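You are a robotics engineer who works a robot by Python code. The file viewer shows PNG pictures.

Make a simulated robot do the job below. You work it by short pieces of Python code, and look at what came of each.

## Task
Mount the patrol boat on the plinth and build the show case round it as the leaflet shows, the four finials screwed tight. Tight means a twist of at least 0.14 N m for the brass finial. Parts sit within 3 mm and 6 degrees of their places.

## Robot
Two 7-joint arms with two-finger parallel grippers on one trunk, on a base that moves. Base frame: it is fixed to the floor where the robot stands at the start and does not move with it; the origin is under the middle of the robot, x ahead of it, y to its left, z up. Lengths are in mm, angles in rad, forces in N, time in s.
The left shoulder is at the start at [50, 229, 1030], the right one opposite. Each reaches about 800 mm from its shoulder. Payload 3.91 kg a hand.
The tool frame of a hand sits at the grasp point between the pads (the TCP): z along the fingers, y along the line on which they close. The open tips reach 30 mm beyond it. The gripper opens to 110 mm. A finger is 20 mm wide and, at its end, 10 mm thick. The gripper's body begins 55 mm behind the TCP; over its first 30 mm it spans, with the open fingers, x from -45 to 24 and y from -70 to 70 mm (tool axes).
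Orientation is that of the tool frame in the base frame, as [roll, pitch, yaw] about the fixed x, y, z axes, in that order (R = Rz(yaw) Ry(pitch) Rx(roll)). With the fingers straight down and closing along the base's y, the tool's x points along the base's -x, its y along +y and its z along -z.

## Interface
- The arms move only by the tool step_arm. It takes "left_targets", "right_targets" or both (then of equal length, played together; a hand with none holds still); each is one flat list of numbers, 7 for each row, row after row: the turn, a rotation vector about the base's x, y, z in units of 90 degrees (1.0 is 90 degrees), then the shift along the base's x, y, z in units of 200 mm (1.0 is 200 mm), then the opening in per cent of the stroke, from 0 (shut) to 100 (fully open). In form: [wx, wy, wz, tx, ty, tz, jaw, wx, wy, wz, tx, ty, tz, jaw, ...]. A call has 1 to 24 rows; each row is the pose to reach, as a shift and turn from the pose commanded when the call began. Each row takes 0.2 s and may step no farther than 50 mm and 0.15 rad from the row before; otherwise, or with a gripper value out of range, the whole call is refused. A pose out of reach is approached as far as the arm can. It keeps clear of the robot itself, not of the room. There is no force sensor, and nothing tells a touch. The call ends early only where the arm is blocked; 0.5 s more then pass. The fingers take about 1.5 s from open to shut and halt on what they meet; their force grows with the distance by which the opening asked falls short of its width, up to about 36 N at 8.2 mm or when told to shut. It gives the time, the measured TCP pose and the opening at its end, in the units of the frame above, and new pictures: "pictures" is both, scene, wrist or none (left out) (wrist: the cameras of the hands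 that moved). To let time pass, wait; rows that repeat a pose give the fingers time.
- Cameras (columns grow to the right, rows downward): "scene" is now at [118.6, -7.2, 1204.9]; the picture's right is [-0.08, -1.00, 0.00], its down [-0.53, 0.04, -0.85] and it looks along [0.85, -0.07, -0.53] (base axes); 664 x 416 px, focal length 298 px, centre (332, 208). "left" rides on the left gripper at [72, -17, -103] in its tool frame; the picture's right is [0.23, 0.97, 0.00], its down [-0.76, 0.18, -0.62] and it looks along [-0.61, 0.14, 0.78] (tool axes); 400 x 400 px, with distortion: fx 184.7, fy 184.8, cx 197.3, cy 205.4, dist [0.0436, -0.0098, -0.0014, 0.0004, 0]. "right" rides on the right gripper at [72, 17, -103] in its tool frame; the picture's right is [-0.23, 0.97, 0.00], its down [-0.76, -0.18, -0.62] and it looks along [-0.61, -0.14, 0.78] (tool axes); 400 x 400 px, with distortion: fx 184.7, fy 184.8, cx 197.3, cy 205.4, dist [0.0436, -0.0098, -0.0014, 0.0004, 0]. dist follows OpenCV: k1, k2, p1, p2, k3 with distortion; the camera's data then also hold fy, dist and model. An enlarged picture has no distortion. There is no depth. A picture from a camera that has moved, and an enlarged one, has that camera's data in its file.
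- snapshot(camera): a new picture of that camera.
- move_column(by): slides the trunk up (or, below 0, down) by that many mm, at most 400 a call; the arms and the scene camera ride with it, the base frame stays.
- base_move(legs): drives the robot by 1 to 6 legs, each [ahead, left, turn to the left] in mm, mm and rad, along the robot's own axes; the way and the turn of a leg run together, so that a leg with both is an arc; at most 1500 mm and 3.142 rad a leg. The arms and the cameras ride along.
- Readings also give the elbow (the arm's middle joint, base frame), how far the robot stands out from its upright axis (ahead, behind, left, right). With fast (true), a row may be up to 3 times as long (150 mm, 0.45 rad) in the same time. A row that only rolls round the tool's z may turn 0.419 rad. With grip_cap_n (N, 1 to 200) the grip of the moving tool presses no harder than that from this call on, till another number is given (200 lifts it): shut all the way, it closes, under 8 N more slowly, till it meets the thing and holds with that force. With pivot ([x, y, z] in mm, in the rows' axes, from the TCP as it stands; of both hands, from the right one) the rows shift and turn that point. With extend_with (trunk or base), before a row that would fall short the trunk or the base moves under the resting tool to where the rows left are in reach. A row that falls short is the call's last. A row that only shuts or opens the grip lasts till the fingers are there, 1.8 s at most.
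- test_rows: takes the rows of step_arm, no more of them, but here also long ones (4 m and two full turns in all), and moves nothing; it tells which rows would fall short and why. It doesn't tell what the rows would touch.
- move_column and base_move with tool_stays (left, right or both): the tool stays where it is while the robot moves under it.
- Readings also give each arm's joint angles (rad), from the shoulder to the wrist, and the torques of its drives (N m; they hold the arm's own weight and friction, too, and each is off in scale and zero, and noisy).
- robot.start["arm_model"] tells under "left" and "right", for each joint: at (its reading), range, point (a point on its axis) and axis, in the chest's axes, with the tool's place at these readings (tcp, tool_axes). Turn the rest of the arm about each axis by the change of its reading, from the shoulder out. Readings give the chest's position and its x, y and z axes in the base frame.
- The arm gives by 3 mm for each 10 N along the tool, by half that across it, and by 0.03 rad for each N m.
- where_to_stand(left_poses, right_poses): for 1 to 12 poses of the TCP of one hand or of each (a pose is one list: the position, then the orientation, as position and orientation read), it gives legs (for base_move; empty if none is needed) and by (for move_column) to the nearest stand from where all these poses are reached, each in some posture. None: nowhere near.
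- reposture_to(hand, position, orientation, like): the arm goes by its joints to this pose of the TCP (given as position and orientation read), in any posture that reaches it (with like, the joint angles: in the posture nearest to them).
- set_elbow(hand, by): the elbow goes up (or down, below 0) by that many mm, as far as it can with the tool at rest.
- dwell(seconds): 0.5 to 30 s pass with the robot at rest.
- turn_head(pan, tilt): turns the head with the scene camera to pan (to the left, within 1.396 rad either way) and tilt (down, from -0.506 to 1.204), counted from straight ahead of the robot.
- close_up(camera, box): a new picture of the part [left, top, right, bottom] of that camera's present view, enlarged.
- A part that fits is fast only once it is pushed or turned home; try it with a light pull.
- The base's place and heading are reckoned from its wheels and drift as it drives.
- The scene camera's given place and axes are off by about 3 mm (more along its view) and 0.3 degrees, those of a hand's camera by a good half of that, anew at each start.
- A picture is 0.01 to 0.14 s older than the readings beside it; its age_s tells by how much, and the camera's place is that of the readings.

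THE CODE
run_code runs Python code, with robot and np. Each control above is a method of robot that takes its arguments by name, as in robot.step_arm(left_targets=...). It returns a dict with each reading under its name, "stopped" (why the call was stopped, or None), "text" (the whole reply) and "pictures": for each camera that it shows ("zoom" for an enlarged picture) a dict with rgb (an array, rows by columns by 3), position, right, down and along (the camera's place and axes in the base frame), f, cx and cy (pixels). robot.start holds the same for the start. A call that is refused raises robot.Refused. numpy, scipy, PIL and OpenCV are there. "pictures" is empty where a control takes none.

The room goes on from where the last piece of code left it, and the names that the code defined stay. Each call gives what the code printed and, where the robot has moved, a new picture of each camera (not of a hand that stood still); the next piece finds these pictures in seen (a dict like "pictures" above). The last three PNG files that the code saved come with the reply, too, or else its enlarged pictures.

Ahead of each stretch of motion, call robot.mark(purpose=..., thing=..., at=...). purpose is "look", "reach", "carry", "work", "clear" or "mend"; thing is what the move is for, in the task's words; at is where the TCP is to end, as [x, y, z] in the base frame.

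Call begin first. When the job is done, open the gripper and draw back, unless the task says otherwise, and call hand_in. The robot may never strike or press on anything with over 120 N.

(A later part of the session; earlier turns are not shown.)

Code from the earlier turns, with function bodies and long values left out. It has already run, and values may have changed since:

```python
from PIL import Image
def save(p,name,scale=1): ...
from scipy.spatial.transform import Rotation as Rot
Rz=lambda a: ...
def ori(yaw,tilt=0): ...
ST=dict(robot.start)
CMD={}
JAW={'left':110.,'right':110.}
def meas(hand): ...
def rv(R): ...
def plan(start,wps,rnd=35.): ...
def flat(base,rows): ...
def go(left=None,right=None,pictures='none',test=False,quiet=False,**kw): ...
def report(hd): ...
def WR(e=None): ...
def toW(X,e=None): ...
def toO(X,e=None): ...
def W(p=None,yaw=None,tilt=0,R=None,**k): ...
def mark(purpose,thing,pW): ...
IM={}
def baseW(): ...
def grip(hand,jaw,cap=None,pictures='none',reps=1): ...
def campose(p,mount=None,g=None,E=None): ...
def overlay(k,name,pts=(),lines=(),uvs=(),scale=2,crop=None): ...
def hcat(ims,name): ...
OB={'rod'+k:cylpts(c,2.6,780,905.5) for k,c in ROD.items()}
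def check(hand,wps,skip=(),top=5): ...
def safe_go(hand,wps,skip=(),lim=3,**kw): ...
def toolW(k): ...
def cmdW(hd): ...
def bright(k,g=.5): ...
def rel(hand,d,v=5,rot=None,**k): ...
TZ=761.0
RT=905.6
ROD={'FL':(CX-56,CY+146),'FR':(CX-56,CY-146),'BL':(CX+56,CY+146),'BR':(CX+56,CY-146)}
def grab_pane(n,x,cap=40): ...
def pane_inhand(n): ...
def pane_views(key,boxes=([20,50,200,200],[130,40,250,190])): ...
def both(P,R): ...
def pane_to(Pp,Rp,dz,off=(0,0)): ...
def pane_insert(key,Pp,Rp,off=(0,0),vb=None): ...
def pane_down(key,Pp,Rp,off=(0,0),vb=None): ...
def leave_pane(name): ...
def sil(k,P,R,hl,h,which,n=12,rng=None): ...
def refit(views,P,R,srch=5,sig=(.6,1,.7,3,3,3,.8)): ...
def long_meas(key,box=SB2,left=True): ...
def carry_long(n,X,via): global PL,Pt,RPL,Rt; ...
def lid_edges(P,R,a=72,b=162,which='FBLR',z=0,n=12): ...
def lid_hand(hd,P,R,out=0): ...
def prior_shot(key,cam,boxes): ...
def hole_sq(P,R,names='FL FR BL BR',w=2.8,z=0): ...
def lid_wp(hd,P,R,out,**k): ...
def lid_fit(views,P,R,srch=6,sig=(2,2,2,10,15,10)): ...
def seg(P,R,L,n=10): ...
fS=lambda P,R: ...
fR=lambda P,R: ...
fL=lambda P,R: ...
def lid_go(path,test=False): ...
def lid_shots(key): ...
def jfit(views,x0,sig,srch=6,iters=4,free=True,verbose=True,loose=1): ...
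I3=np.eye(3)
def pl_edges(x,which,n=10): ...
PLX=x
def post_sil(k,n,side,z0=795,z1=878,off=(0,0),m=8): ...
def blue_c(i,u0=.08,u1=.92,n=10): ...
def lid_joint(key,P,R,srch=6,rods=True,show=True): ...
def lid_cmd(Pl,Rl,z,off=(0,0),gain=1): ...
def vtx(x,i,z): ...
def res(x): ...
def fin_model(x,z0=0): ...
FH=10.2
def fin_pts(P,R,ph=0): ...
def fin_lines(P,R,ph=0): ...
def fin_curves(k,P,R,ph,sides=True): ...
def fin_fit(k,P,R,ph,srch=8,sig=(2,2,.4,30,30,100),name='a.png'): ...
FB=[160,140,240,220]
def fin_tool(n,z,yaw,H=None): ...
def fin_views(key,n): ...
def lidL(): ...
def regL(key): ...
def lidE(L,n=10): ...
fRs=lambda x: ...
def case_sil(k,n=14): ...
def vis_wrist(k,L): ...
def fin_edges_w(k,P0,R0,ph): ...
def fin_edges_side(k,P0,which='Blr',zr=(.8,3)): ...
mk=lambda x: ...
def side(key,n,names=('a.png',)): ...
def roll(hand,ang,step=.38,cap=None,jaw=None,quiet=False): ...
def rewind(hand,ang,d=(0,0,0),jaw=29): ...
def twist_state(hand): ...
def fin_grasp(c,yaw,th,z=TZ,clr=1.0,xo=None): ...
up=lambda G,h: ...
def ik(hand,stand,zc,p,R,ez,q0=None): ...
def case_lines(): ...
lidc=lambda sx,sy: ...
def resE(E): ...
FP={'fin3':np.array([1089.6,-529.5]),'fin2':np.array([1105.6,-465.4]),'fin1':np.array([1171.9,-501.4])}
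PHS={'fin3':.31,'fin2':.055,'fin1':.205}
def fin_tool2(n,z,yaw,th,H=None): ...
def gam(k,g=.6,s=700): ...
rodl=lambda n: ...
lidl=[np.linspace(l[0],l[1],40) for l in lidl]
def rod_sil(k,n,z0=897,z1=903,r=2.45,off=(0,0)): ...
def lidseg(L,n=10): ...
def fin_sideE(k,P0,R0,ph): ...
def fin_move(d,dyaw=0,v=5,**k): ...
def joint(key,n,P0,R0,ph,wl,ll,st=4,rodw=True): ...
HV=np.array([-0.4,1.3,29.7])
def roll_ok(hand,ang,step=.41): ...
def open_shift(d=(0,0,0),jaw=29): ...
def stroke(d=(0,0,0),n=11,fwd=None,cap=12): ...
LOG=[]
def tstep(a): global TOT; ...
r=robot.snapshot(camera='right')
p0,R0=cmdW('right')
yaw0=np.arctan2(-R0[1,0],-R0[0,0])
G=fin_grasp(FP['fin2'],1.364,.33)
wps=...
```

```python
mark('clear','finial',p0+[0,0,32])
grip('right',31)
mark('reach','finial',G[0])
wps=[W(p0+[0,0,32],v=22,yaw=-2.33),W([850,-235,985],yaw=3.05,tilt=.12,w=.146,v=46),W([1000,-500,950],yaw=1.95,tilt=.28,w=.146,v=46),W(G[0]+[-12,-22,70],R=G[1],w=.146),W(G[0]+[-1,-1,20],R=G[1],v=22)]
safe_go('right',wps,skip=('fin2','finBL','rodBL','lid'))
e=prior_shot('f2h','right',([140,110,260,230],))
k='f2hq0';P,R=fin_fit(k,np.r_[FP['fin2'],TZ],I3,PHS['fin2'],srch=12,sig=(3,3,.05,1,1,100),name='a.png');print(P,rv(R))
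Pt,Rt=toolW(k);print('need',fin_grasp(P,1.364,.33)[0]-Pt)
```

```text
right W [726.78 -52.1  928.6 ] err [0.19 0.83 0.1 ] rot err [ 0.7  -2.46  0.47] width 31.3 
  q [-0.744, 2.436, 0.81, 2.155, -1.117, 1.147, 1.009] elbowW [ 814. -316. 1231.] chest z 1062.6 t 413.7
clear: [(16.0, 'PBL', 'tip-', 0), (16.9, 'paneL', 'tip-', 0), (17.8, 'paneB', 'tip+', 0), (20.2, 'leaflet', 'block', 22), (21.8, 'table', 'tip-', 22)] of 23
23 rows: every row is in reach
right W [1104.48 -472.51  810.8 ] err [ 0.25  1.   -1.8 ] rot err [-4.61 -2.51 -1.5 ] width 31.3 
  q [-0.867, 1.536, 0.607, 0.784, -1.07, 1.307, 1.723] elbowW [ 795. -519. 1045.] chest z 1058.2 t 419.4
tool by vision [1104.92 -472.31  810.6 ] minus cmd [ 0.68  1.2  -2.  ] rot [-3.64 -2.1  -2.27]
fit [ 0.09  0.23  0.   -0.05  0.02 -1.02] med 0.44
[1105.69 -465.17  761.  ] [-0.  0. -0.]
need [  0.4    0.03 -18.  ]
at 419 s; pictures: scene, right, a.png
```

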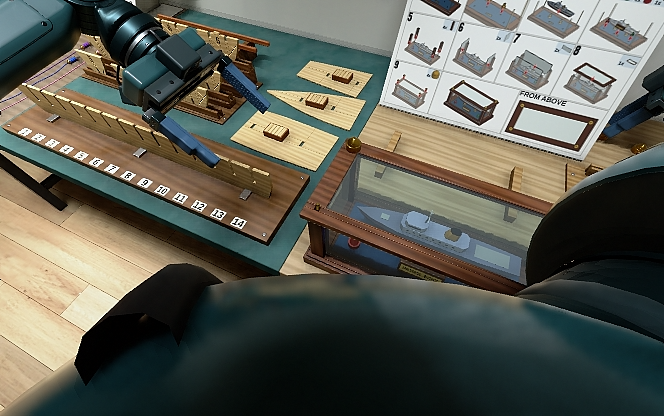

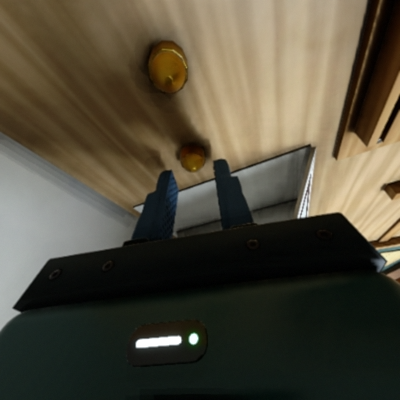

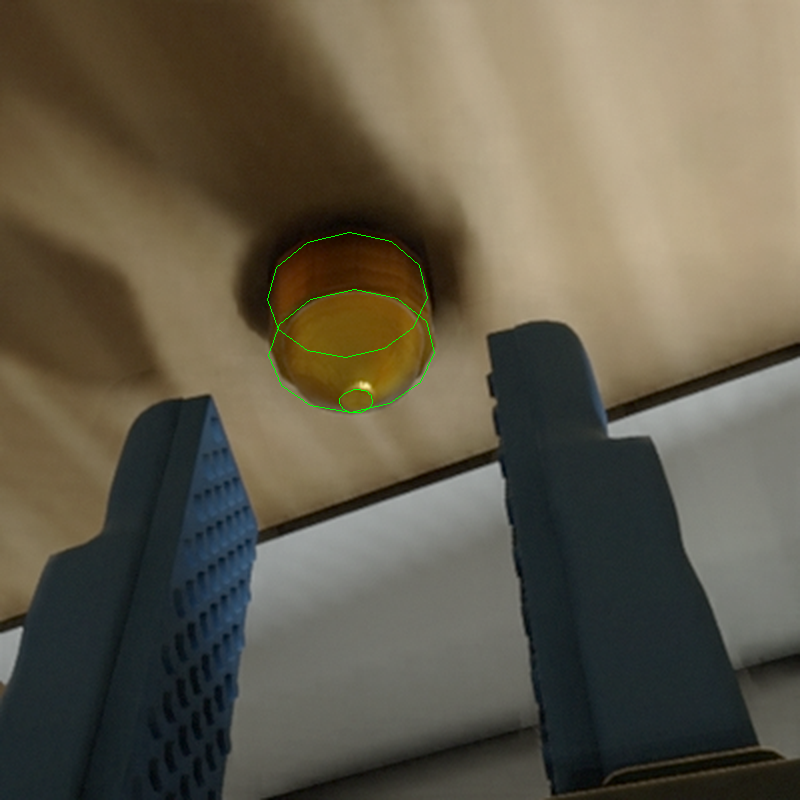

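```python
FP['fin2']=P[:2].copy()
rel('right',[.4,.2,-18.6],v=8)
dz=toW(meas('right')[0])[2]-G[0][2];print('dz',dz)
if dz>1.3: rel('right',[0,0,-(dz-.3)],v=4)
grip('right',0,cap=9)
e=prior_shot('f2g','right',(FB,))
k='f2gq0';P1,R1=fin_fit(k,P,I3,PHS['fin2'],srch=10,sig=(3,3,.05,1,1,100),name='a.png');print(P1,rv(R1))
Pt,Rt=toolW(k);HF=((P1-Pt)@Rt,Rt.T@R1);print(HF[0])
```

```text
right W [1105.05 -472.69  792.3 ] err [ 0.42  0.62 -1.7 ] rot err [-4.61 -2.51  0.5 ] width 31.3 
  q [-0.96, 1.597, 0.482, 0.75, -0.853, 1.215, 1.649] elbowW [ 803. -510. 1056.] chest z 1062.0 t 420.5
dz -0.3030236180960628
right W [1105.18 -472.63  792.7 ] err [ 0.54  0.68 -1.3 ] rot err [-4.61 -2.51  0.5 ] width 19.9 
  q [-0.96, 1.597, 0.483, 0.749, -0.855, 1.215, 1.649] elbowW [ 803. -510. 1056.] chest z 1062.0 t 421.8
tool by vision [1105.84 -472.02  793.53] minus cmd [ 1.2   1.29 -0.47] rot [-3.12 -2.97 -1.14]
fit [-0.23  0.18  0.   -0.04  0.04 17.09] med 0.2
[1105.46 -464.99  761.  ] [-0.    0.    0.02]
[ 4.02  1.94 32.98]
at 422 s; pictures: scene, right, a.png
```

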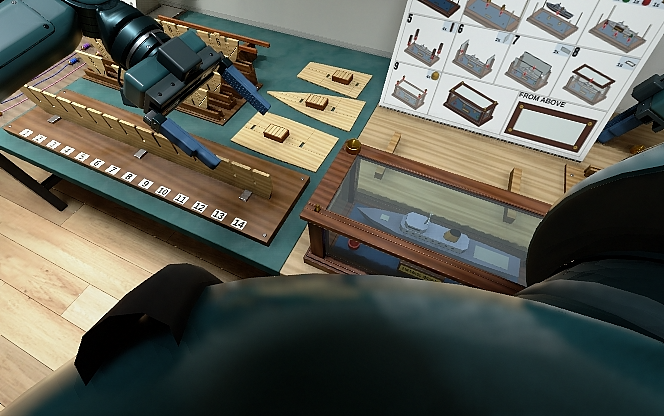

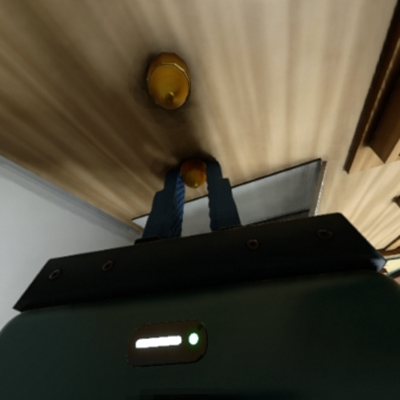

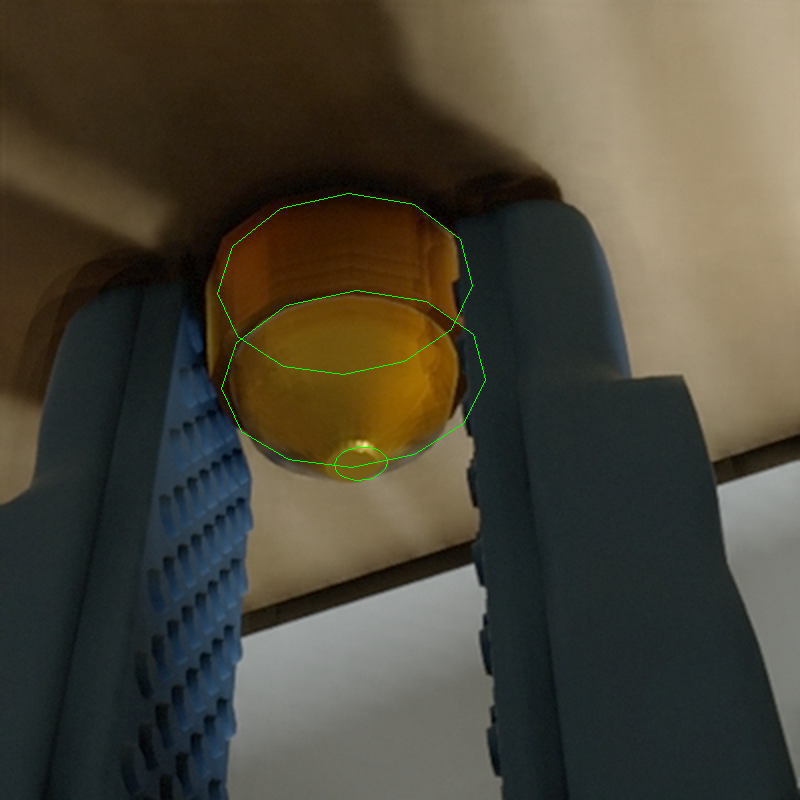

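```python
OB.pop('fin2',None);HF=(np.array([4.2,1.2,32.9]),HF[1])
p0=cmdW('right')[0]
def tposes(poses):
    return robot.test_rows(right_targets=flat(CMD['right'],[(toO(p),WR()@R,20) for p,R in poses]))['text']
for yaw in (2.3,2.6,3.0,3.4):
    T=fin_tool2('FL',RT+8,yaw,.33);T2=fin_tool2('FL',898,yaw,.33)
    poses=[(p0+[-6,-10,45],ori(1.364,.33)),([1000,-495,935],ori(1.6,.33)),([900,-330,960],ori(1.9,.33)),([800,-190,975],ori((1.9+yaw)/2,.33)),(T[0]+[15,-10,22],T[1]),T,T2]
    poses+=[fin_tool('FL',898,yaw+a,HV) for a in (.52,1.5,2.5,3.5,4.5,3,1.5,.5,0)]
    print(yaw,tposes(poses))
Vp,VR=fin_tool('FL',898.7,3.0,HV)
for zc in (1000,1061,1130):
  for ez in (1290,1220,1150,1080):
    q,e,pts=ik('right',baseW(),zc,Vp,VR,ez,np.array([-0.744, 2.436, 0.81, 2.155, -1.117, 1.147, 2.0]));print(zc,ez,q,round(e,1),pts[3].round())
```

```text
2.3 right hand would fall short: row 10, 14, 15, 16 (row 10: joint 2, 7 at its end (1 is at the shoulder); short by 3.0 mm and 3.979 rad; another posture of the arm reaches the last pose; with extend_with the robot looks for a place from which the rows are in reach)
2.6 right hand would fall short: row 10, 14, 15, 16 (row 10: joint 2, 7 at its end (1 is at the shoulder); short by 3.0 mm and 3.683 rad; another posture of the arm reaches the last pose; with extend_with the robot looks for a place from which the rows are in reach)
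3.0 right hand would fall short: row 10, 11, 12, 13, 14 (row 10: joint 2, 7 at its end (1 is at the shoulder); short by 1.0 mm and 3.281 rad; another posture of the arm reaches the last pose; with extend_with the robot looks for a place from which the rows are in reach)
3.4 right hand would fall short: row 9, 15, 16 (row 9: joint 2, 7 at its end (1 is at the shoulder); short by 2.0 mm and 3.892 rad; another posture of the arm reaches the last pose; with extend_with the robot looks for a place from which the rows are in reach)
1000 1290 [-0.26  2.91  0.7   2.23 -0.45  0.9   1.94] 0.0 [ 662. -293. 1290.]
1000 1220 [-0.63  2.63  1.07  2.23 -0.87  1.18  2.35] 0.0 [ 771. -287. 1220.]
1000 1150 [-0.96  2.53  1.41  2.23 -1.05  1.43  2.53] 0.0 [ 821. -268. 1150.]
1000 1080 [-1.28  2.53  1.73  2.23 -1.18  1.67  2.65] 0.0 [ 844. -243. 1080.]
1061 1290 [-0.63  2.76  0.88  2.3  -0.95  0.92  2.37] 0.0 [ 753. -256. 1290.]
1061 1220 [-0.92  2.59  1.16  2.3  -1.17  1.2   2.55] 0.0 [ 812. -254. 1220.]
1061 1150 [-1.22  2.53  1.45  2.3  -1.3   1.45  2.64] 0.0 [ 842. -246. 1150.]
1061 1080 [-1.51  2.53  1.74  2.3  -1.4   1.69  2.69] 0.0 [ 851. -233. 1080.]
1130 1290 [-0.95  2.73  0.92  2.32 -1.34  0.95  2.63] 0.0 [ 798. -217. 1290.]
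1130 1220 [-1.21  2.59  1.17  2.32 -1.47  1.22  2.68] 0.0 [ 836. -228. 1220.]
1130 1150 [-1.49  2.53  1.44  2.32 -1.57  1.47  2.69] 0.0 [ 852. -234. 1150.]
1130 1080 [-1.77  2.53  1.72  2.32 -1.67  1.71  2.68] 0.0 [ 849. -237. 1080.]
at 422 s; pictures: scene
```

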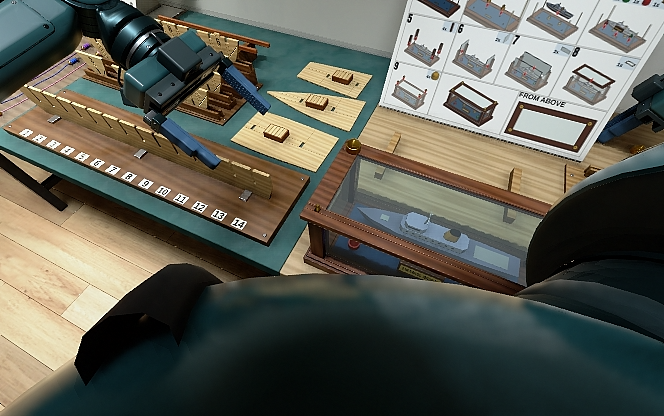

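```python
T=fin_tool2('FL',RT+7,2.6,.33)
mark('carry','finial',fin_tool2('FL',898,2.6,.33)[0])
wps=[W(p0+[-6,-12,45],v=18),W([1000,-495,935],yaw=1.6,tilt=.33),W([800,-190,985],yaw=2.25,tilt=.33),W(T[0]+[22,-16,24],R=T[1],v=38),W(T[0],R=T[1],v=13)]
safe_go('right',wps)
fin_views('c1','FL')
hcat([gam('c1q0'),gam('c1L')],'a.png');save(IM['c1S'],'b.png',2)
```

```text
clear: [(6.3, 'table', 'tip+', 0), (8.6, 'rodFL', 'tip+', 23), (18.8, 'lid', 'tip+', 23), (19.5, 'leaflet', 'block', 0), (27.0, 'PFL', 'tip-', 23)] of 24
24 rows: every row is in reach
right W [622.1  -52.18 944.  ] err [ 0.75  2.24 -1.09] rot err [ 2.17 -4.82 -4.82] width 19.9 
  q [-0.813, 2.356, 1.016, 2.353, -1.021, 0.944, 2.674] elbowW [ 830. -329. 1214.] chest z 1062.1 t 426.9
tool by vision [622.82 -51.76 944.59] minus cmd [ 1.47  2.66 -0.5 ] rot [ 1.16 -3.83 -5.01]
at 427 s; pictures: scene, right, a.png, b.png
```

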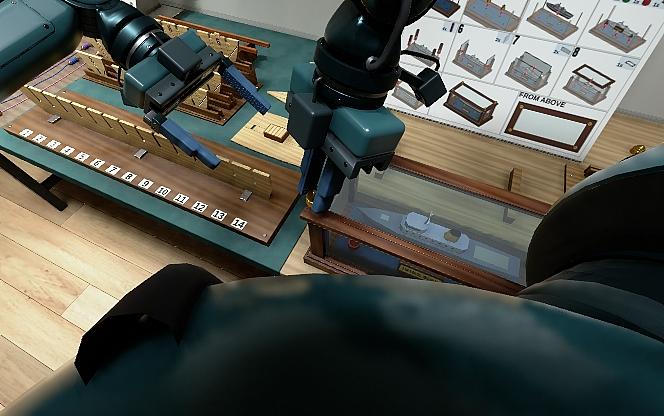

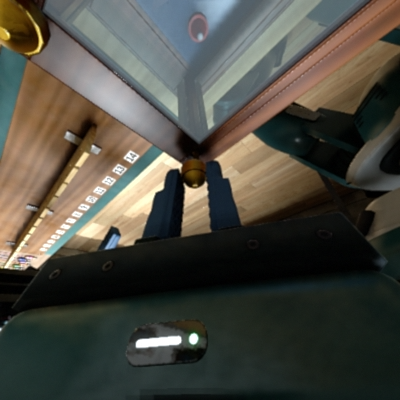

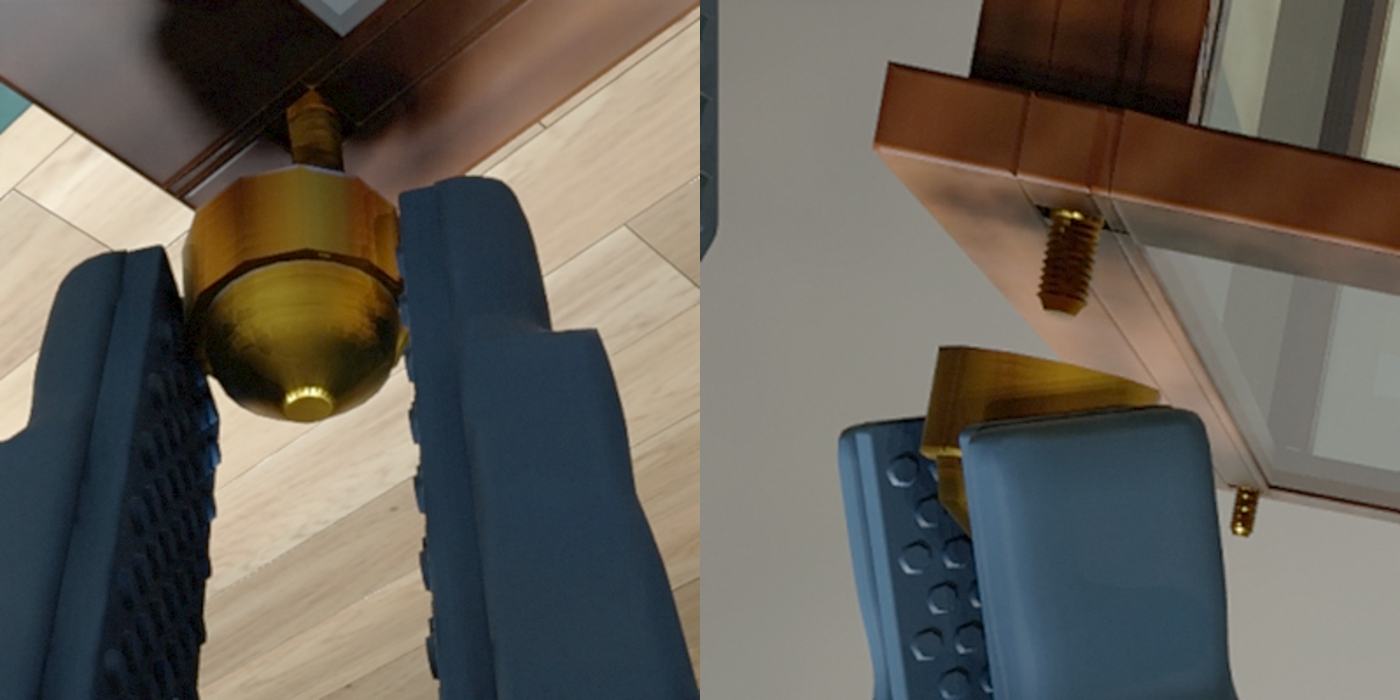

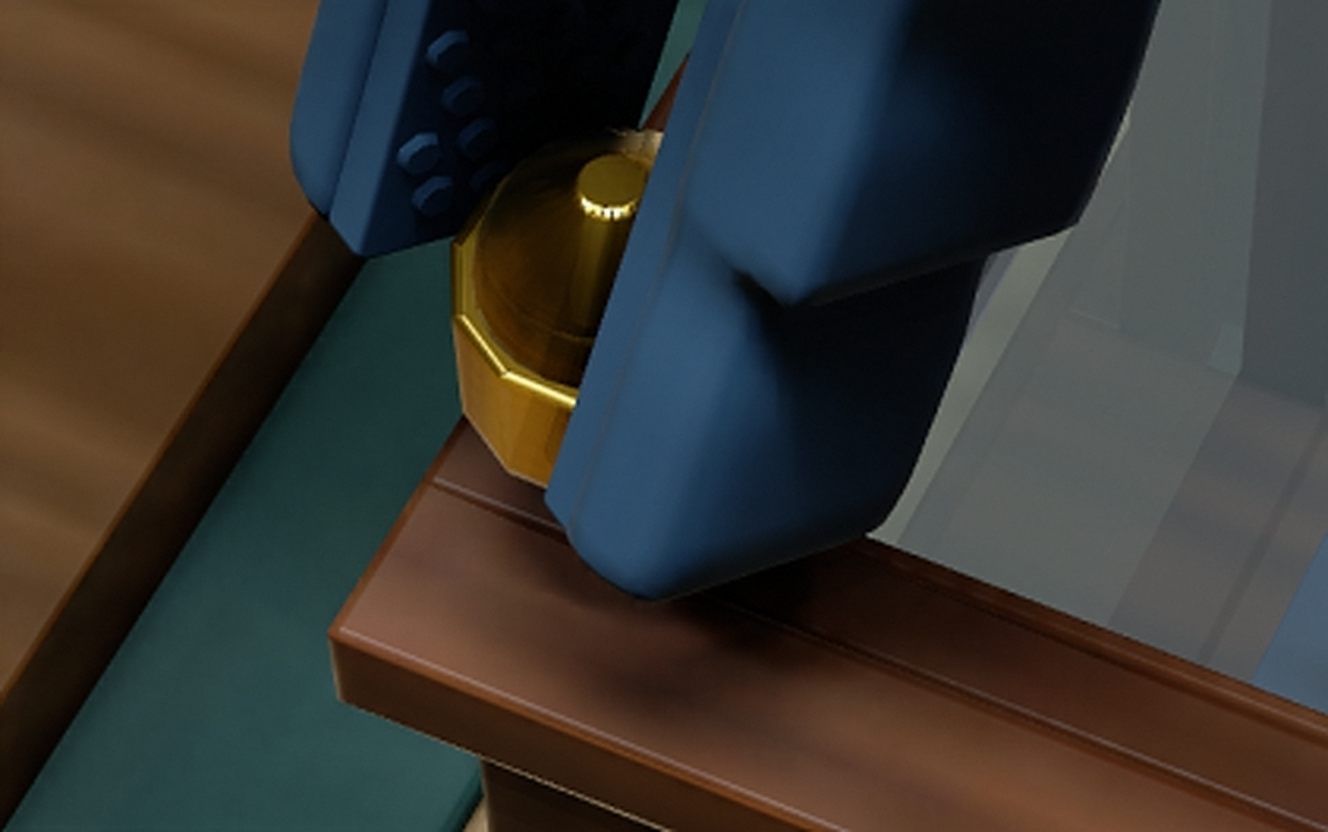

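```python
def fin_sideE(k,P0,R0,ph,top=True,zl=(.6,3),zr=(.6,3)):
    o=(campose(IM[k])[0]-P0)@R0;az=np.arctan2(o[1],o[0]);a=ph+np.arange(12)*np.pi/6
    iL=np.argmax(np.sin(a-az));iR=np.argmin(np.sin(a-az));near=[i for i in range(12) if np.cos(a[i]+np.pi/12-az)>.45];far=[i for i in range(12) if np.cos(a[i]+np.pi/12-az)<-.45]
    def f(P,R):
        v=fin_pts(P,R,ph);e=lambda i,z:np.linspace(v(i,z)*.8+v(i+1,z)*.2,v(i,z)*.2+v(i+1,z)*.8,4)
        return [np.linspace(v(i,z[0]),v(i,z[1]),8) for i,z in((iL,zl),(iR,zr)) if z]+[e(i,0) for i in (near if o[2]>0 else far)]+([e(i,FH) for i in near] if top else [])
    return f
def joint(key,n,P0,R0,ph,wl,ll,st=4,rodw=(897,901),srch=7,**kw):
    fw=fin_edges_w(key+'q0',P0,R0,ph);fs=fin_sideE(key+'L',P0,R0,ph,**kw)
    mk=lambda x:(P0+x[:3],Rot.from_rotvec(np.r_[x[3:5],0]/1000).as_matrix()@R0@Rz(x[5]/1000))
    views=[(key+'q0',lambda x:fw(*mk(x))+(rod_sil(key+'q0',n,z0=rodw[0],z1=rodw[1],off=x[6:8]) if rodw else [])),(key+'q1',lambda x:wl),(key+'L',lambda x:fs(*mk(x))+rod_sil(key+'L',n,off=x[6:8])+ll),
           (key+'L0',lambda x:pl_edges(PLX,'Lb FtL BtL')+lidL())]
    x=jfit(views,np.zeros(8),[2,2,2,st,st,40,.4,.4],srch=srch);P,R=mk(x)
    print('finial',P,'tilt',R[:2,2]*1000,'rod',ROD[n]+x[6:8],'offset',P[:2]-ROD[n]-x[6:8])
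    L=[l+np.r_[x[6:8],0] for l in rodl(n)]+lidl+fin_lines(P,R,ph);overlay(bright(key+'L',.7),'a.png',lines=L);a=Image.open('a.png').copy();overlay(bright(key+'q0',.7),'a.png',lines=L);hcat([a,Image.open('a.png').copy()],'a.png')
    return P,R,x
regL('c1')
Pt,Rt=toolW('c1q0');P0=Pt+Rt@HF[0];R0=Rt@HF[1];print(P0,R0[:2,2]);o=campose(IM['c1L'])[0];print(o)
wl=lidseg([([-65,162.3,0],[-10,162.3,0]),([-72,135,0],[-72,70,0])])
ll=lidseg([([-70,162.3,0],[-30,162.3,0]),([-72,155,0],[-72,100,0])])
P,R,x=joint('c1','FL',P0,R0,PHS['fin2'],wl,ll,top=False,zl=(.3,1.2),zr=(.6,8))
```

```text
jfit [0.] med px [0.21] g [[ 0.11  0.52  1.1  -1.69  0.03  0.26]]
[616.61 -49.27 912.08] [0. 0.]
[656.11 237.09 940.1 ]
jfit [ -0.44  -0.07  -1.49   2.54   1.84 -17.77   0.13  -0.26] med px [0.2, 0.25, 0.1, 0.36] g [[ 0.13  0.03  2.1  -1.56  0.15  0.9 ]
 [ 0.17 -0.33 -0.3   0.34  0.14 -0.34]]
finial [616.17 -49.34 910.59] tilt [ 1.92 -1.87] rod [615.13 -52.26] offset [1.04 2.92]
at 427 s; pictures: a.png
```

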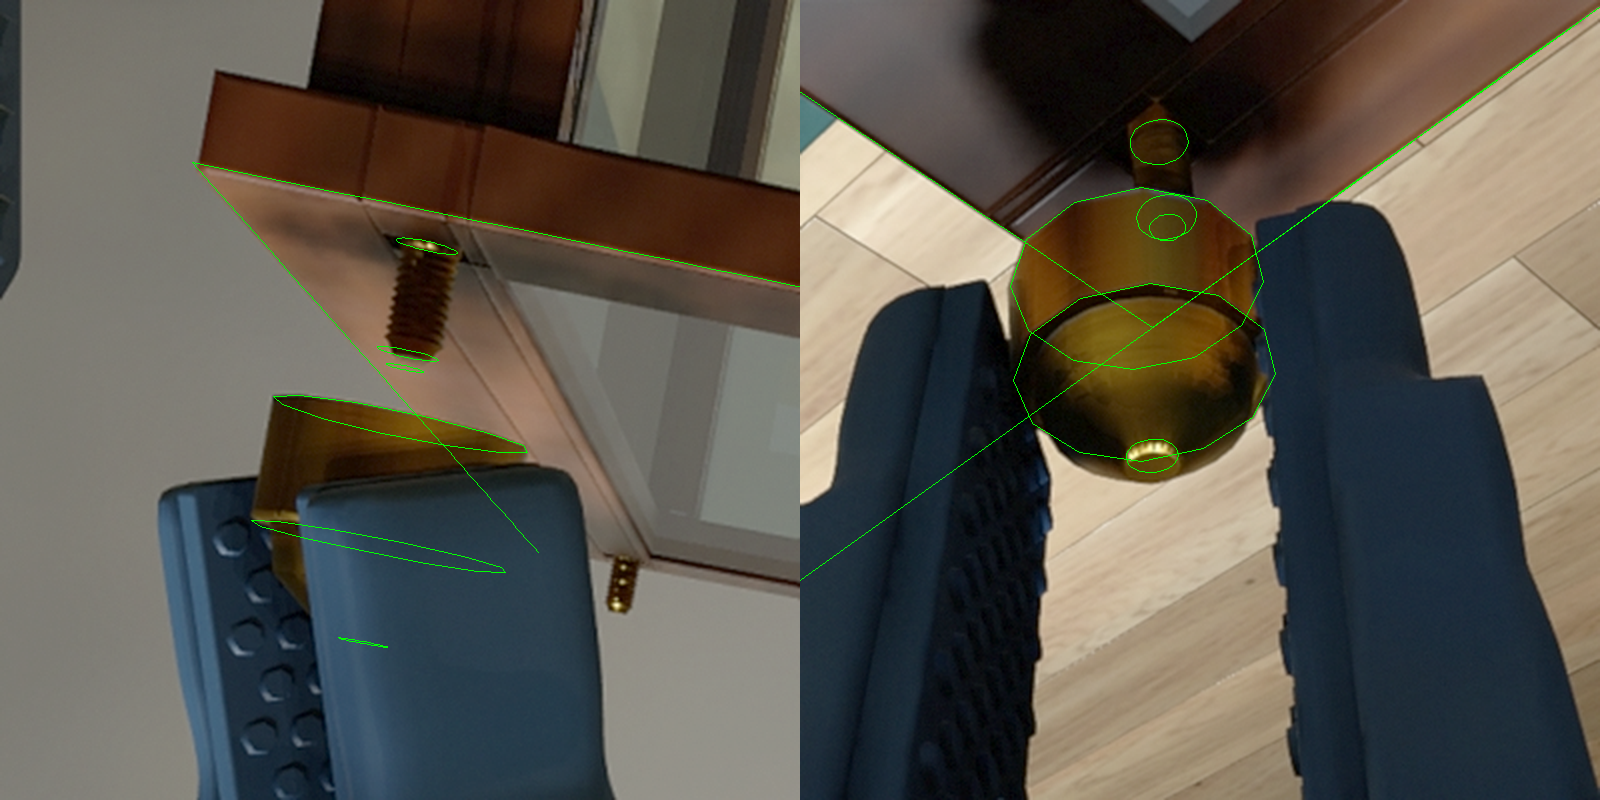

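```python
Pt,Rt=toolW('c1q0');HF=((P-Pt)@Rt,HF[1]);print(HF[0])
fin_move([-.6,-2.6,-3.8],0,v=4)
fin_views('c2','FL');regL('c2')
Pt,Rt=toolW('c2q0');P0=Pt+Rt@HF[0];R0=Rt@HF[1];print(P0)
P,R,x=joint('c2','FL',P0,R0,PHS['fin2'],wl,ll,top=False,zl=(.3,1.2),zr=(.6,8),rodw=(894,897))
```

```text
[ 3.92  1.2  34.43]
right W [620.2  -55.46 940.1 ] err [-0.55  1.56 -1.19] rot err [ 4.82 -4.08 -5.48] width 19.9 
  q [-0.813, 2.349, 1.005, 2.367, -1.037, 0.934, 2.677] elbowW [ 827. -330. 1212.] chest z 1062.1 t 427.6
tool by vision [621.27 -53.95 940.11] minus cmd [ 0.52  3.07 -1.17] rot [ 5.2  -3.61 -5.18]
jfit [0.] med px [0.22] g [[ 0.05  0.48  1.13 -1.75 -0.14  0.17]]
[614.4  -50.93 906.27]
jfit [  1.51  -1.4    0.44   1.54   0.79 -21.72   0.14  -0.08] med px [0.06, 0.11, 0.1, 0.25] g [[ 0.02 -0.02  2.14 -1.58  0.05  1.03]
 [ 0.03 -1.   -0.18  0.59  0.05 -0.08]]
finial [615.91 -52.33 906.7 ] tilt [ 1.07 -4.91] rod [615.14 -52.08] offset [ 0.77 -0.25]
at 428 s; pictures: scene, right, a.png
```

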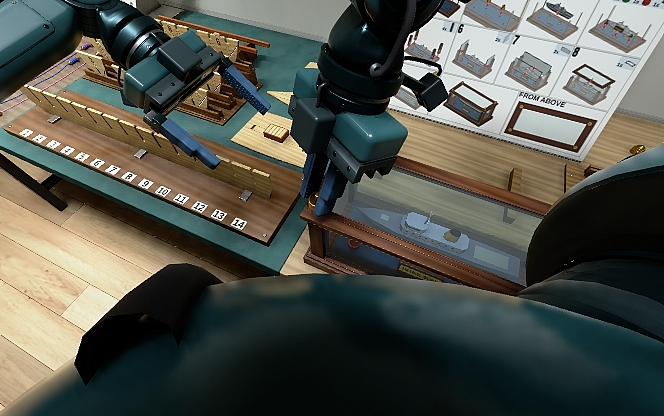

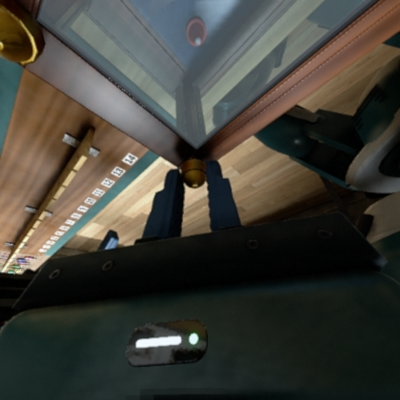

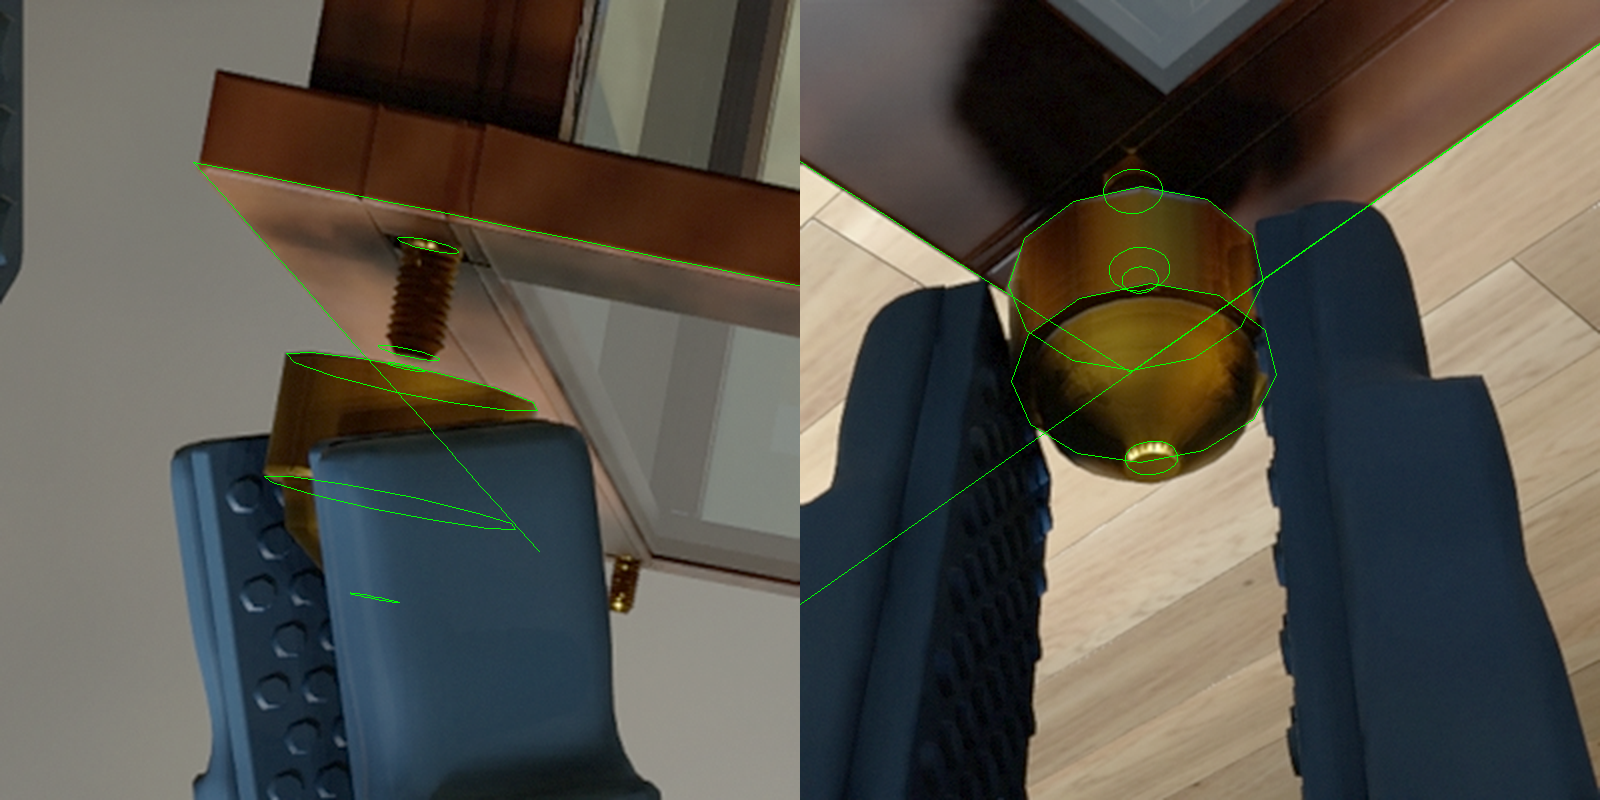

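```python
tq0=np.array(ST['right_joint torques'])
fin_move([-.3,-.2,-8.6],v=3)
print(np.array(ST['right_joint torques'])-tq0)
side('c3','FL')
```

```text
right W [622.29 -55.18 932.6 ] err [ 1.84  2.04 -0.09] rot err [ 3.2  -3.1  -4.83] width 20.3 
  q [-0.826, 2.354, 0.986, 2.374, -1.061, 0.911, 2.684] elbowW [ 827. -324. 1210.] chest z 1062.0 t 428.6
[ 0.83  0.15  0.05 -0.15  0.14  0.33 -0.04]
tool by vision [621.93 -54.74 932.39] minus cmd [ 1.48  2.48 -0.3 ] rot [ 2.76 -2.63 -4.17]
at 429 s; pictures: scene, right, a.png
```

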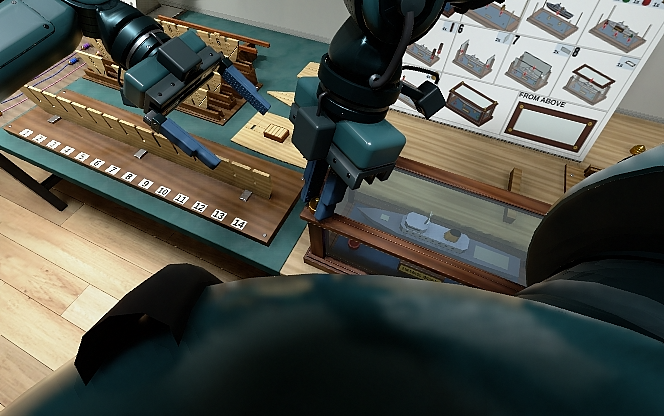

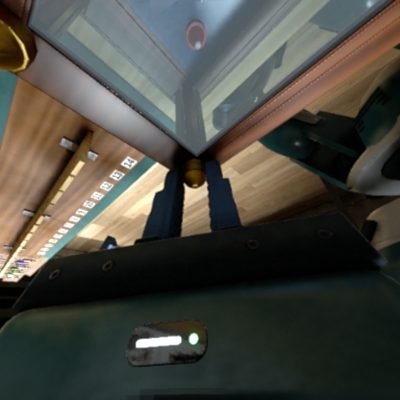

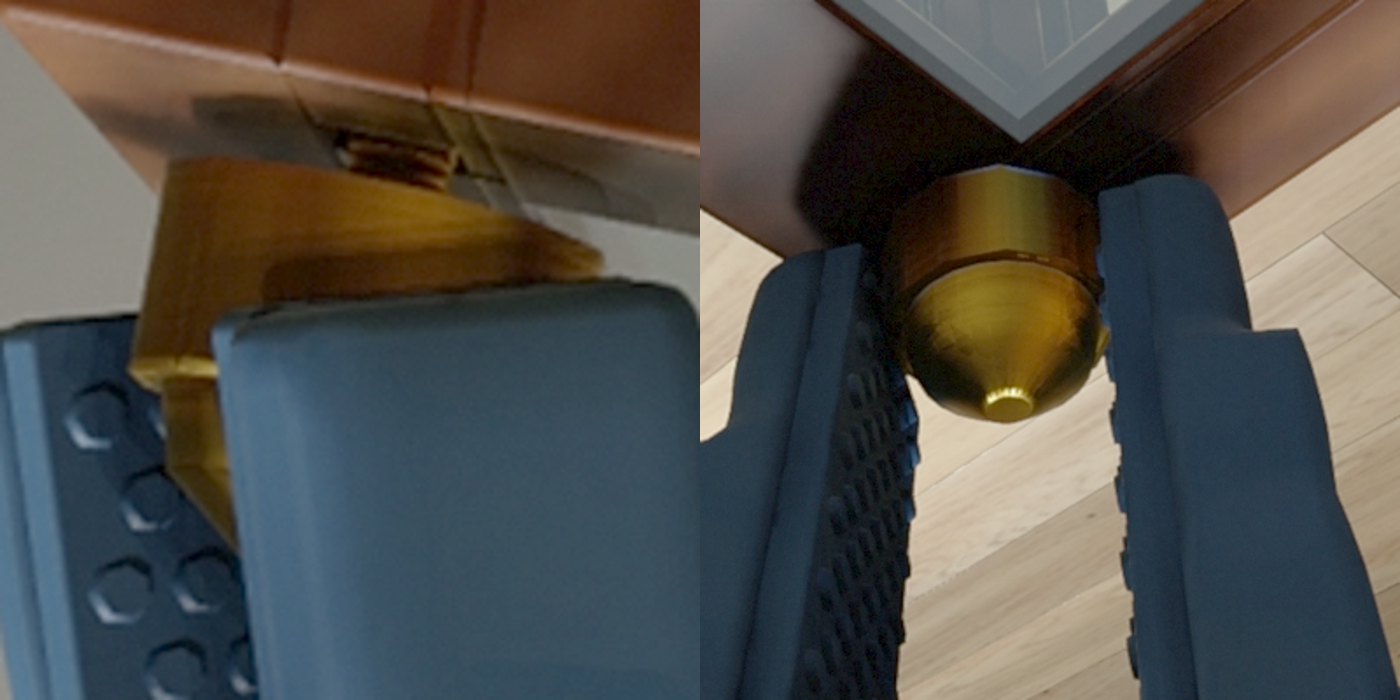

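```python
OB['finFL']=OB['finBR']+[-112,292,3]
p0,R0=cmdW('right');JAW['right']=31
for yw in (.572+9*np.pi/6,.572+10*np.pi/6):
    G=fin_grasp(FP['fin3'],yw,0);print(yw,G[0])
    wps=[W(p0+[2,-1,34],v=20),W([790,-215,990],yaw=2.6+(yw-2.6)*.4,tilt=.15,w=.146,v=46),W([985,-490,945],yaw=2.6+(yw-2.6)*.85,tilt=.03,w=.146,v=46),W(G[0]+[-14,-4,72],R=G[1],w=.146),W(G[0]+[0,0,22],R=G[1],v=22),W(G[0],R=G[1],v=22)]
    check('right',wps,skip=('fin3','finFL','rodFL','lid'),top=7)
    rows=plan((*CMD['right'],31),wps);print(len(rows))
JAW['right']=0
print({k:v for k,v in ST.items() if 'out' in k or 'stands' in k})
```

```text
5.28438898038469 [1088.46 -529.76  791.3 ]
clear: [(2.0, 'table', 'tip+', 24), (6.5, 'leaflet', 'cam', 24), (18.5, 'PFL', 'tip-', 0), (19.3, 'paneF', 'tip+', 0), (20.1, 'paneL', 'tip-', 0), (53.4, 'finBL', 'tip-', 4), (54.1, 'wallB', 'wrist', 24)] of 25
25
5.807987755982989 [1088.74 -530.3   791.3 ]
clear: [(2.0, 'table', 'tip+', 28), (18.4, 'PFL', 'tip-', 0), (19.2, 'paneF', 'tip+', 0), (20.0, 'paneL', 'tip-', 0), (34.4, 'leaflet', 'body', 27), (54.3, 'finBL', 'tip-', 5), (55.8, 'wallB', 'wrist', 28)] of 29
29
{'stands out': [622.0, 295.0, 352.0, 507.0], "left joints allow a turn about the tool's z of": [2.094, -4.538], "right joints allow a turn about the tool's z of": [0.524, -5.76], 'right hand out of reach, approached as far as the arm can': 'row 4 (row 4: joint 2, 7 at its end (1 is at the shoulder); short by 3.0 mm and 0.105 rad)'}
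at 429 s; pictures: none, as the robot has not moved
```

```python
def flat(base,rows):
    out=[];prev=np.zeros(3)
    for p,R,j in rows:
        v=rv(R@base[1].T);n=np.linalg.norm(v)
        if n>1e-6: v=min((v+k*2*np.pi*v/n for k in(-2,-1,0,1)),key=lambda u:np.linalg.norm(u-prev))
        prev=v;out+=list(v/(np.pi/2))+list((p-base[0])/200)+[float(np.clip(j/1.1,0,100))]
    return [float(x) for x in out]
yw=.572+10*np.pi/6;G=fin_grasp(FP['fin3'],yw,0)
wps=[W(p0+[2,-1,34],v=20),W([790,-215,990],yaw=2.6+(yw-2.6)*.4,tilt=.15,w=.146,v=46),W([985,-490,945],yaw=2.6+(yw-2.6)*.85,tilt=.03,w=.146,v=46),W(G[0]+[-14,-4,72],R=G[1],w=.146),W(G[0]+[0,0,22],R=G[1],v=22)]
r=go(right=wps+[W(G[0],R=G[1])],test=True);assert 'every row' in r['text']
mark('clear','finial',p0+[2,-1,34])
grip('right',31)
side('c4','FL',('b.png',))
mark('reach','finial',G[0])
safe_go('right',wps,skip=('fin3','finFL','rodFL','lid'))
e=prior_shot('f3h','right',([140,110,260,230],))
k='f3hq0';P,R=fin_fit(k,np.r_[FP['fin3'],TZ],I3,PHS['fin3'],srch=12,sig=(3,3,.05,1,1,100),name='a.png');print(P,rv(R))
Pt,Rt=toolW(k);print('need',fin_grasp(P,yw,0)[0]-Pt)
```

```text
28 rows: right hand would fall short: row 11, 12, 13, 14, 15, 16, 17, 18 (row 11: joint 1, 6 at its end (1 is at the shoulder); short by 10.0 mm and 0.035 rad; another posture of the arm reaches the last pose; with extend_with the robot looks for a place from which the rows are in reach)
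Traceback (most recent call last):
  File "code219", line 10, in <module>
    r=go(right=wps+[W(G[0],R=G[1])],test=True);assert 'every row' in r['text']
                                                      ^^^^^^^^^^^^^^^^^^^^^^^^
AssertionError
at 429 s; pictures: scene
```

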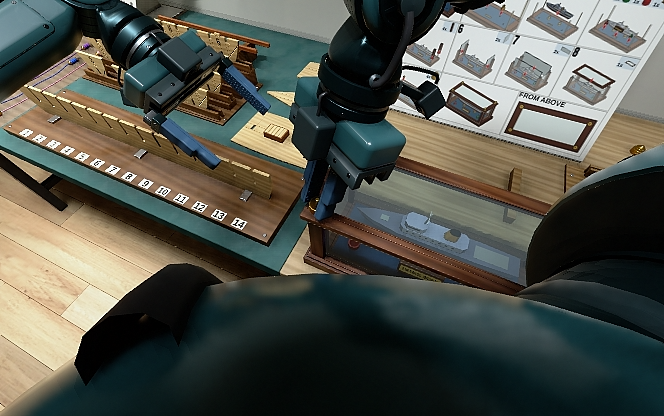

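```python
JAW['right']=31
for z1,t1,z2 in ((968,0,935),(965,-.08,915),(965,-.15,900)):
    wps=[W(p0+[2,-1,32],v=20),W([770,-215,z1],yaw=2.6+(yw-2.6)*.36,tilt=t1,w=.146,v=46),W([985,-490,z2],yaw=2.6+(yw-2.6)*.85,tilt=0,w=.146,v=46),W(G[0]+[-14,-4,66],R=G[1],w=.146),W(G[0]+[0,0,22],R=G[1],v=22)]
    check('right',wps,skip=('fin3','finFL','rodFL'),top=8);r=go(right=wps+[W(G[0],R=G[1])],test=True)
JAW['right']=0
```

```text
clear: [(10.1, 'lid', 'tip-', 0), (18.5, 'PFL', 'tip-', 0), (19.3, 'paneF', 'tip+', 0), (20.1, 'paneL', 'tip-', 0), (24.0, 'table', 'tip+', 26), (34.4, 'leaflet', 'body', 26), (49.1, 'paneB', 'tip+', 7), (53.0, 'finBL', 'tip-', 4)] of 27
28 rows: every row is in reach
clear: [(10.0, 'lid', 'tip+', 0), (18.4, 'PFL', 'tip-', 0), (19.2, 'paneF', 'tip+', 0), (20.0, 'paneL', 'tip-', 0), (24.0, 'table', 'tip+', 27), (34.4, 'leaflet', 'body', 27), (47.1, 'paneB', 'tip+', 7), (51.9, 'finBL', 'tip-', 5)] of 28
28 rows: every row is in reach
clear: [(10.0, 'lid', 'tip+', 0), (18.4, 'PFL', 'tip-', 0), (19.2, 'paneF', 'tip+', 0), (20.0, 'paneL', 'tip-', 0), (24.0, 'table', 'tip+', 27), (34.4, 'leaflet', 'body', 27), (47.2, 'paneB', 'tip+', 7), (51.4, 'finBL', 'tip-', 5)] of 28
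28 rows: every row is in reach
at 429 s; pictures: scene
```

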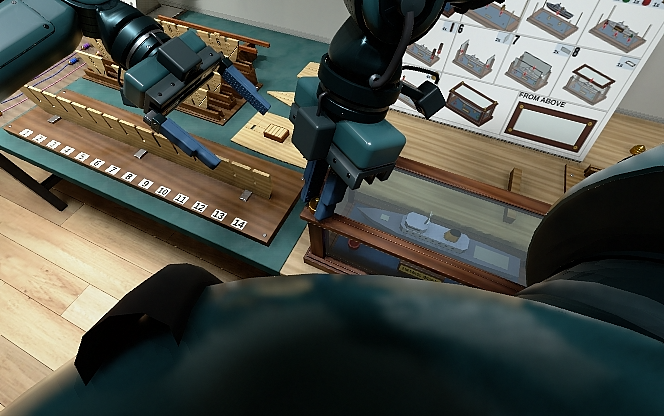

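```python
wps=[W(p0+[2,-1,36],v=20),W([770,-215,968],yaw=2.6+(yw-2.6)*.36,tilt=0,w=.146,v=46),W([985,-490,930],yaw=2.6+(yw-2.6)*.85,tilt=0,w=.146,v=46),W(G[0]+[-14,-4,66],R=G[1],w=.146),W(G[0]+[0,0,22],R=G[1],v=22)]
mark('clear','finial',p0+[2,-1,36])
grip('right',31)
side('c4','FL',('b.png',))
mark('reach','finial',G[0])
safe_go('right',wps,skip=('fin3','rodFL'),lim=2)
e=prior_shot('f3h','right',([140,110,260,230],))
k='f3hq0';P,R=fin_fit(k,np.r_[FP['fin3'],TZ],I3,PHS['fin3'],srch=12,sig=(3,3,.05,1,1,100),name='a.png');print(P,rv(R))
Pt,Rt=toolW(k);print('need',fin_grasp(P,yw,0)[0]-Pt)
```

```text
right W [622.35 -55.31 932.5 ] err [ 1.9   1.91 -0.19] rot err [ 3.43 -0.9  -5.51] width 31.0 
  q [-0.826, 2.354, 0.986, 2.372, -1.061, 0.911, 2.684] elbowW [ 827. -324. 1210.] chest z 1062.1 t 429.2
tool by vision [622.   -54.85 932.3 ] minus cmd [ 1.55  2.37 -0.38] rot [ 2.96 -1.41 -4.64]
clear: [(2.5, 'finFL', 'tip-', 0), (10.0, 'lid', 'tip+', 0), (18.4, 'PFL', 'tip-', 0), (19.2, 'paneF', 'tip+', 0), (20.0, 'paneL', 'tip-', 0)] of 28
28 rows: every row is in reach
right W [1091.02 -528.27  812.4 ] err [ 2.28  2.03 -0.9 ] rot err [ 1.35  6.06 -5.33] width 31.0 
  q [-0.878, 1.527, 0.688, 0.801, -1.457, 1.424, -2.625] elbowW [ 794. -521. 1046.] chest z 1058.2 t 435.8
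tool by vision [1090.74 -528.85  812.67] minus cmd [ 2.    1.44 -0.63] rot [ 0.64  7.43 -4.75]
fit [1.97 1.41 0.   0.04 0.15 6.22] med 0.54
[1091.57 -528.09  761.  ] [0.   0.   0.01]
need [ -0.03  -0.03 -21.37]
at 436 s; pictures: scene, right, b.png, a.png
```

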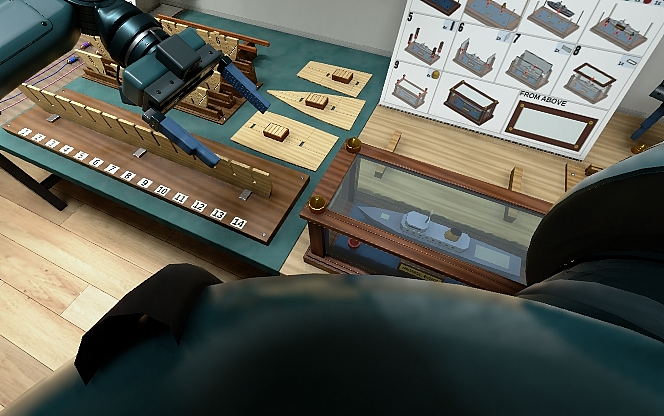

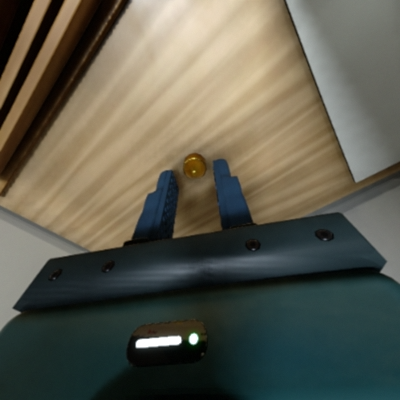

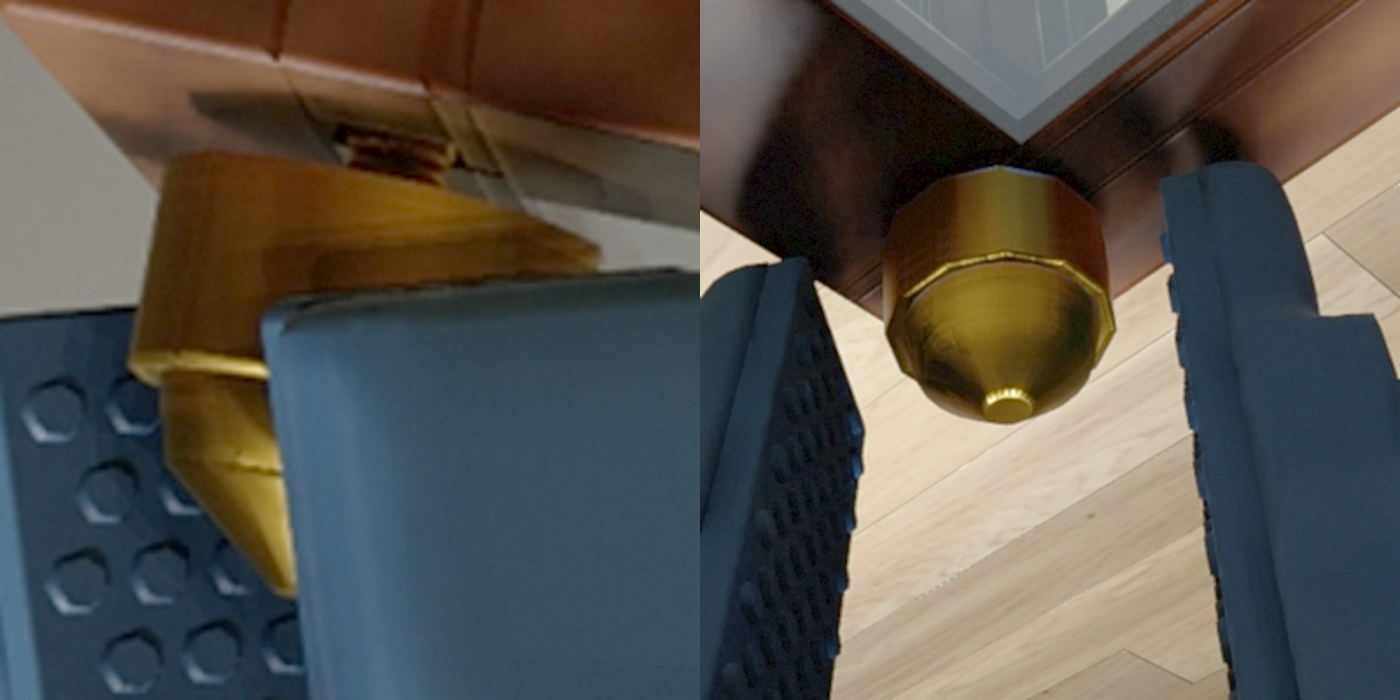

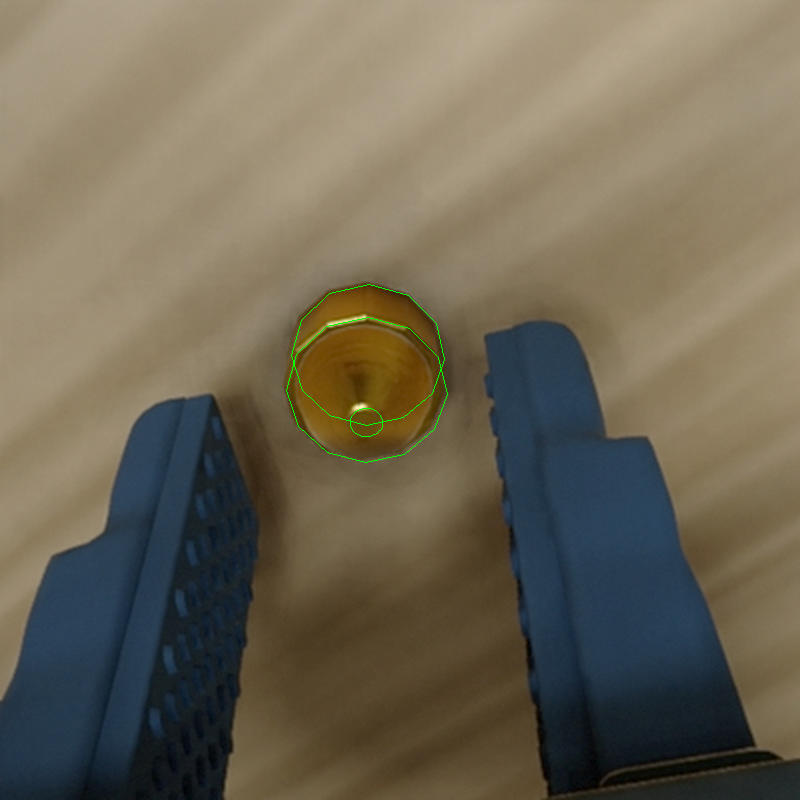

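```python
FP['fin3']=P[:2].copy()
rel('right',[.5,.4,-21.4],v=8)
e=prior_shot('f3d','right',(FB,))
k='f3dq0';P1,R1=fin_fit(k,P,I3,PHS['fin3'],srch=10,sig=(3,3,.05,1,1,100),name='a.png');print(P1,rv(R1))
Pt,Rt=toolW(k);print((P1-Pt)@Rt)
```

```text
right W [1089.22 -528.95  791.1 ] err [-0.02  0.95 -0.8 ] rot err [-0.9   6.09 -2.32] width 31.0 
  q [-0.934, 1.56, 0.585, 0.782, -1.321, 1.33, -2.644] elbowW [ 802. -515. 1048.] chest z 1058.2 t 436.8
tool by vision [1089.48 -529.89  791.91] minus cmd [0.24 0.   0.01] rot [-1.74  6.21 -3.17]
fit [-0.99 -1.17  0.    0.09  0.07 -0.05] med 0.19
[1090.58 -529.25  761.  ] [ 0.  0. -0.]
[-0.83  1.21 30.9 ]
at 437 s; pictures: scene, right, a.png
```

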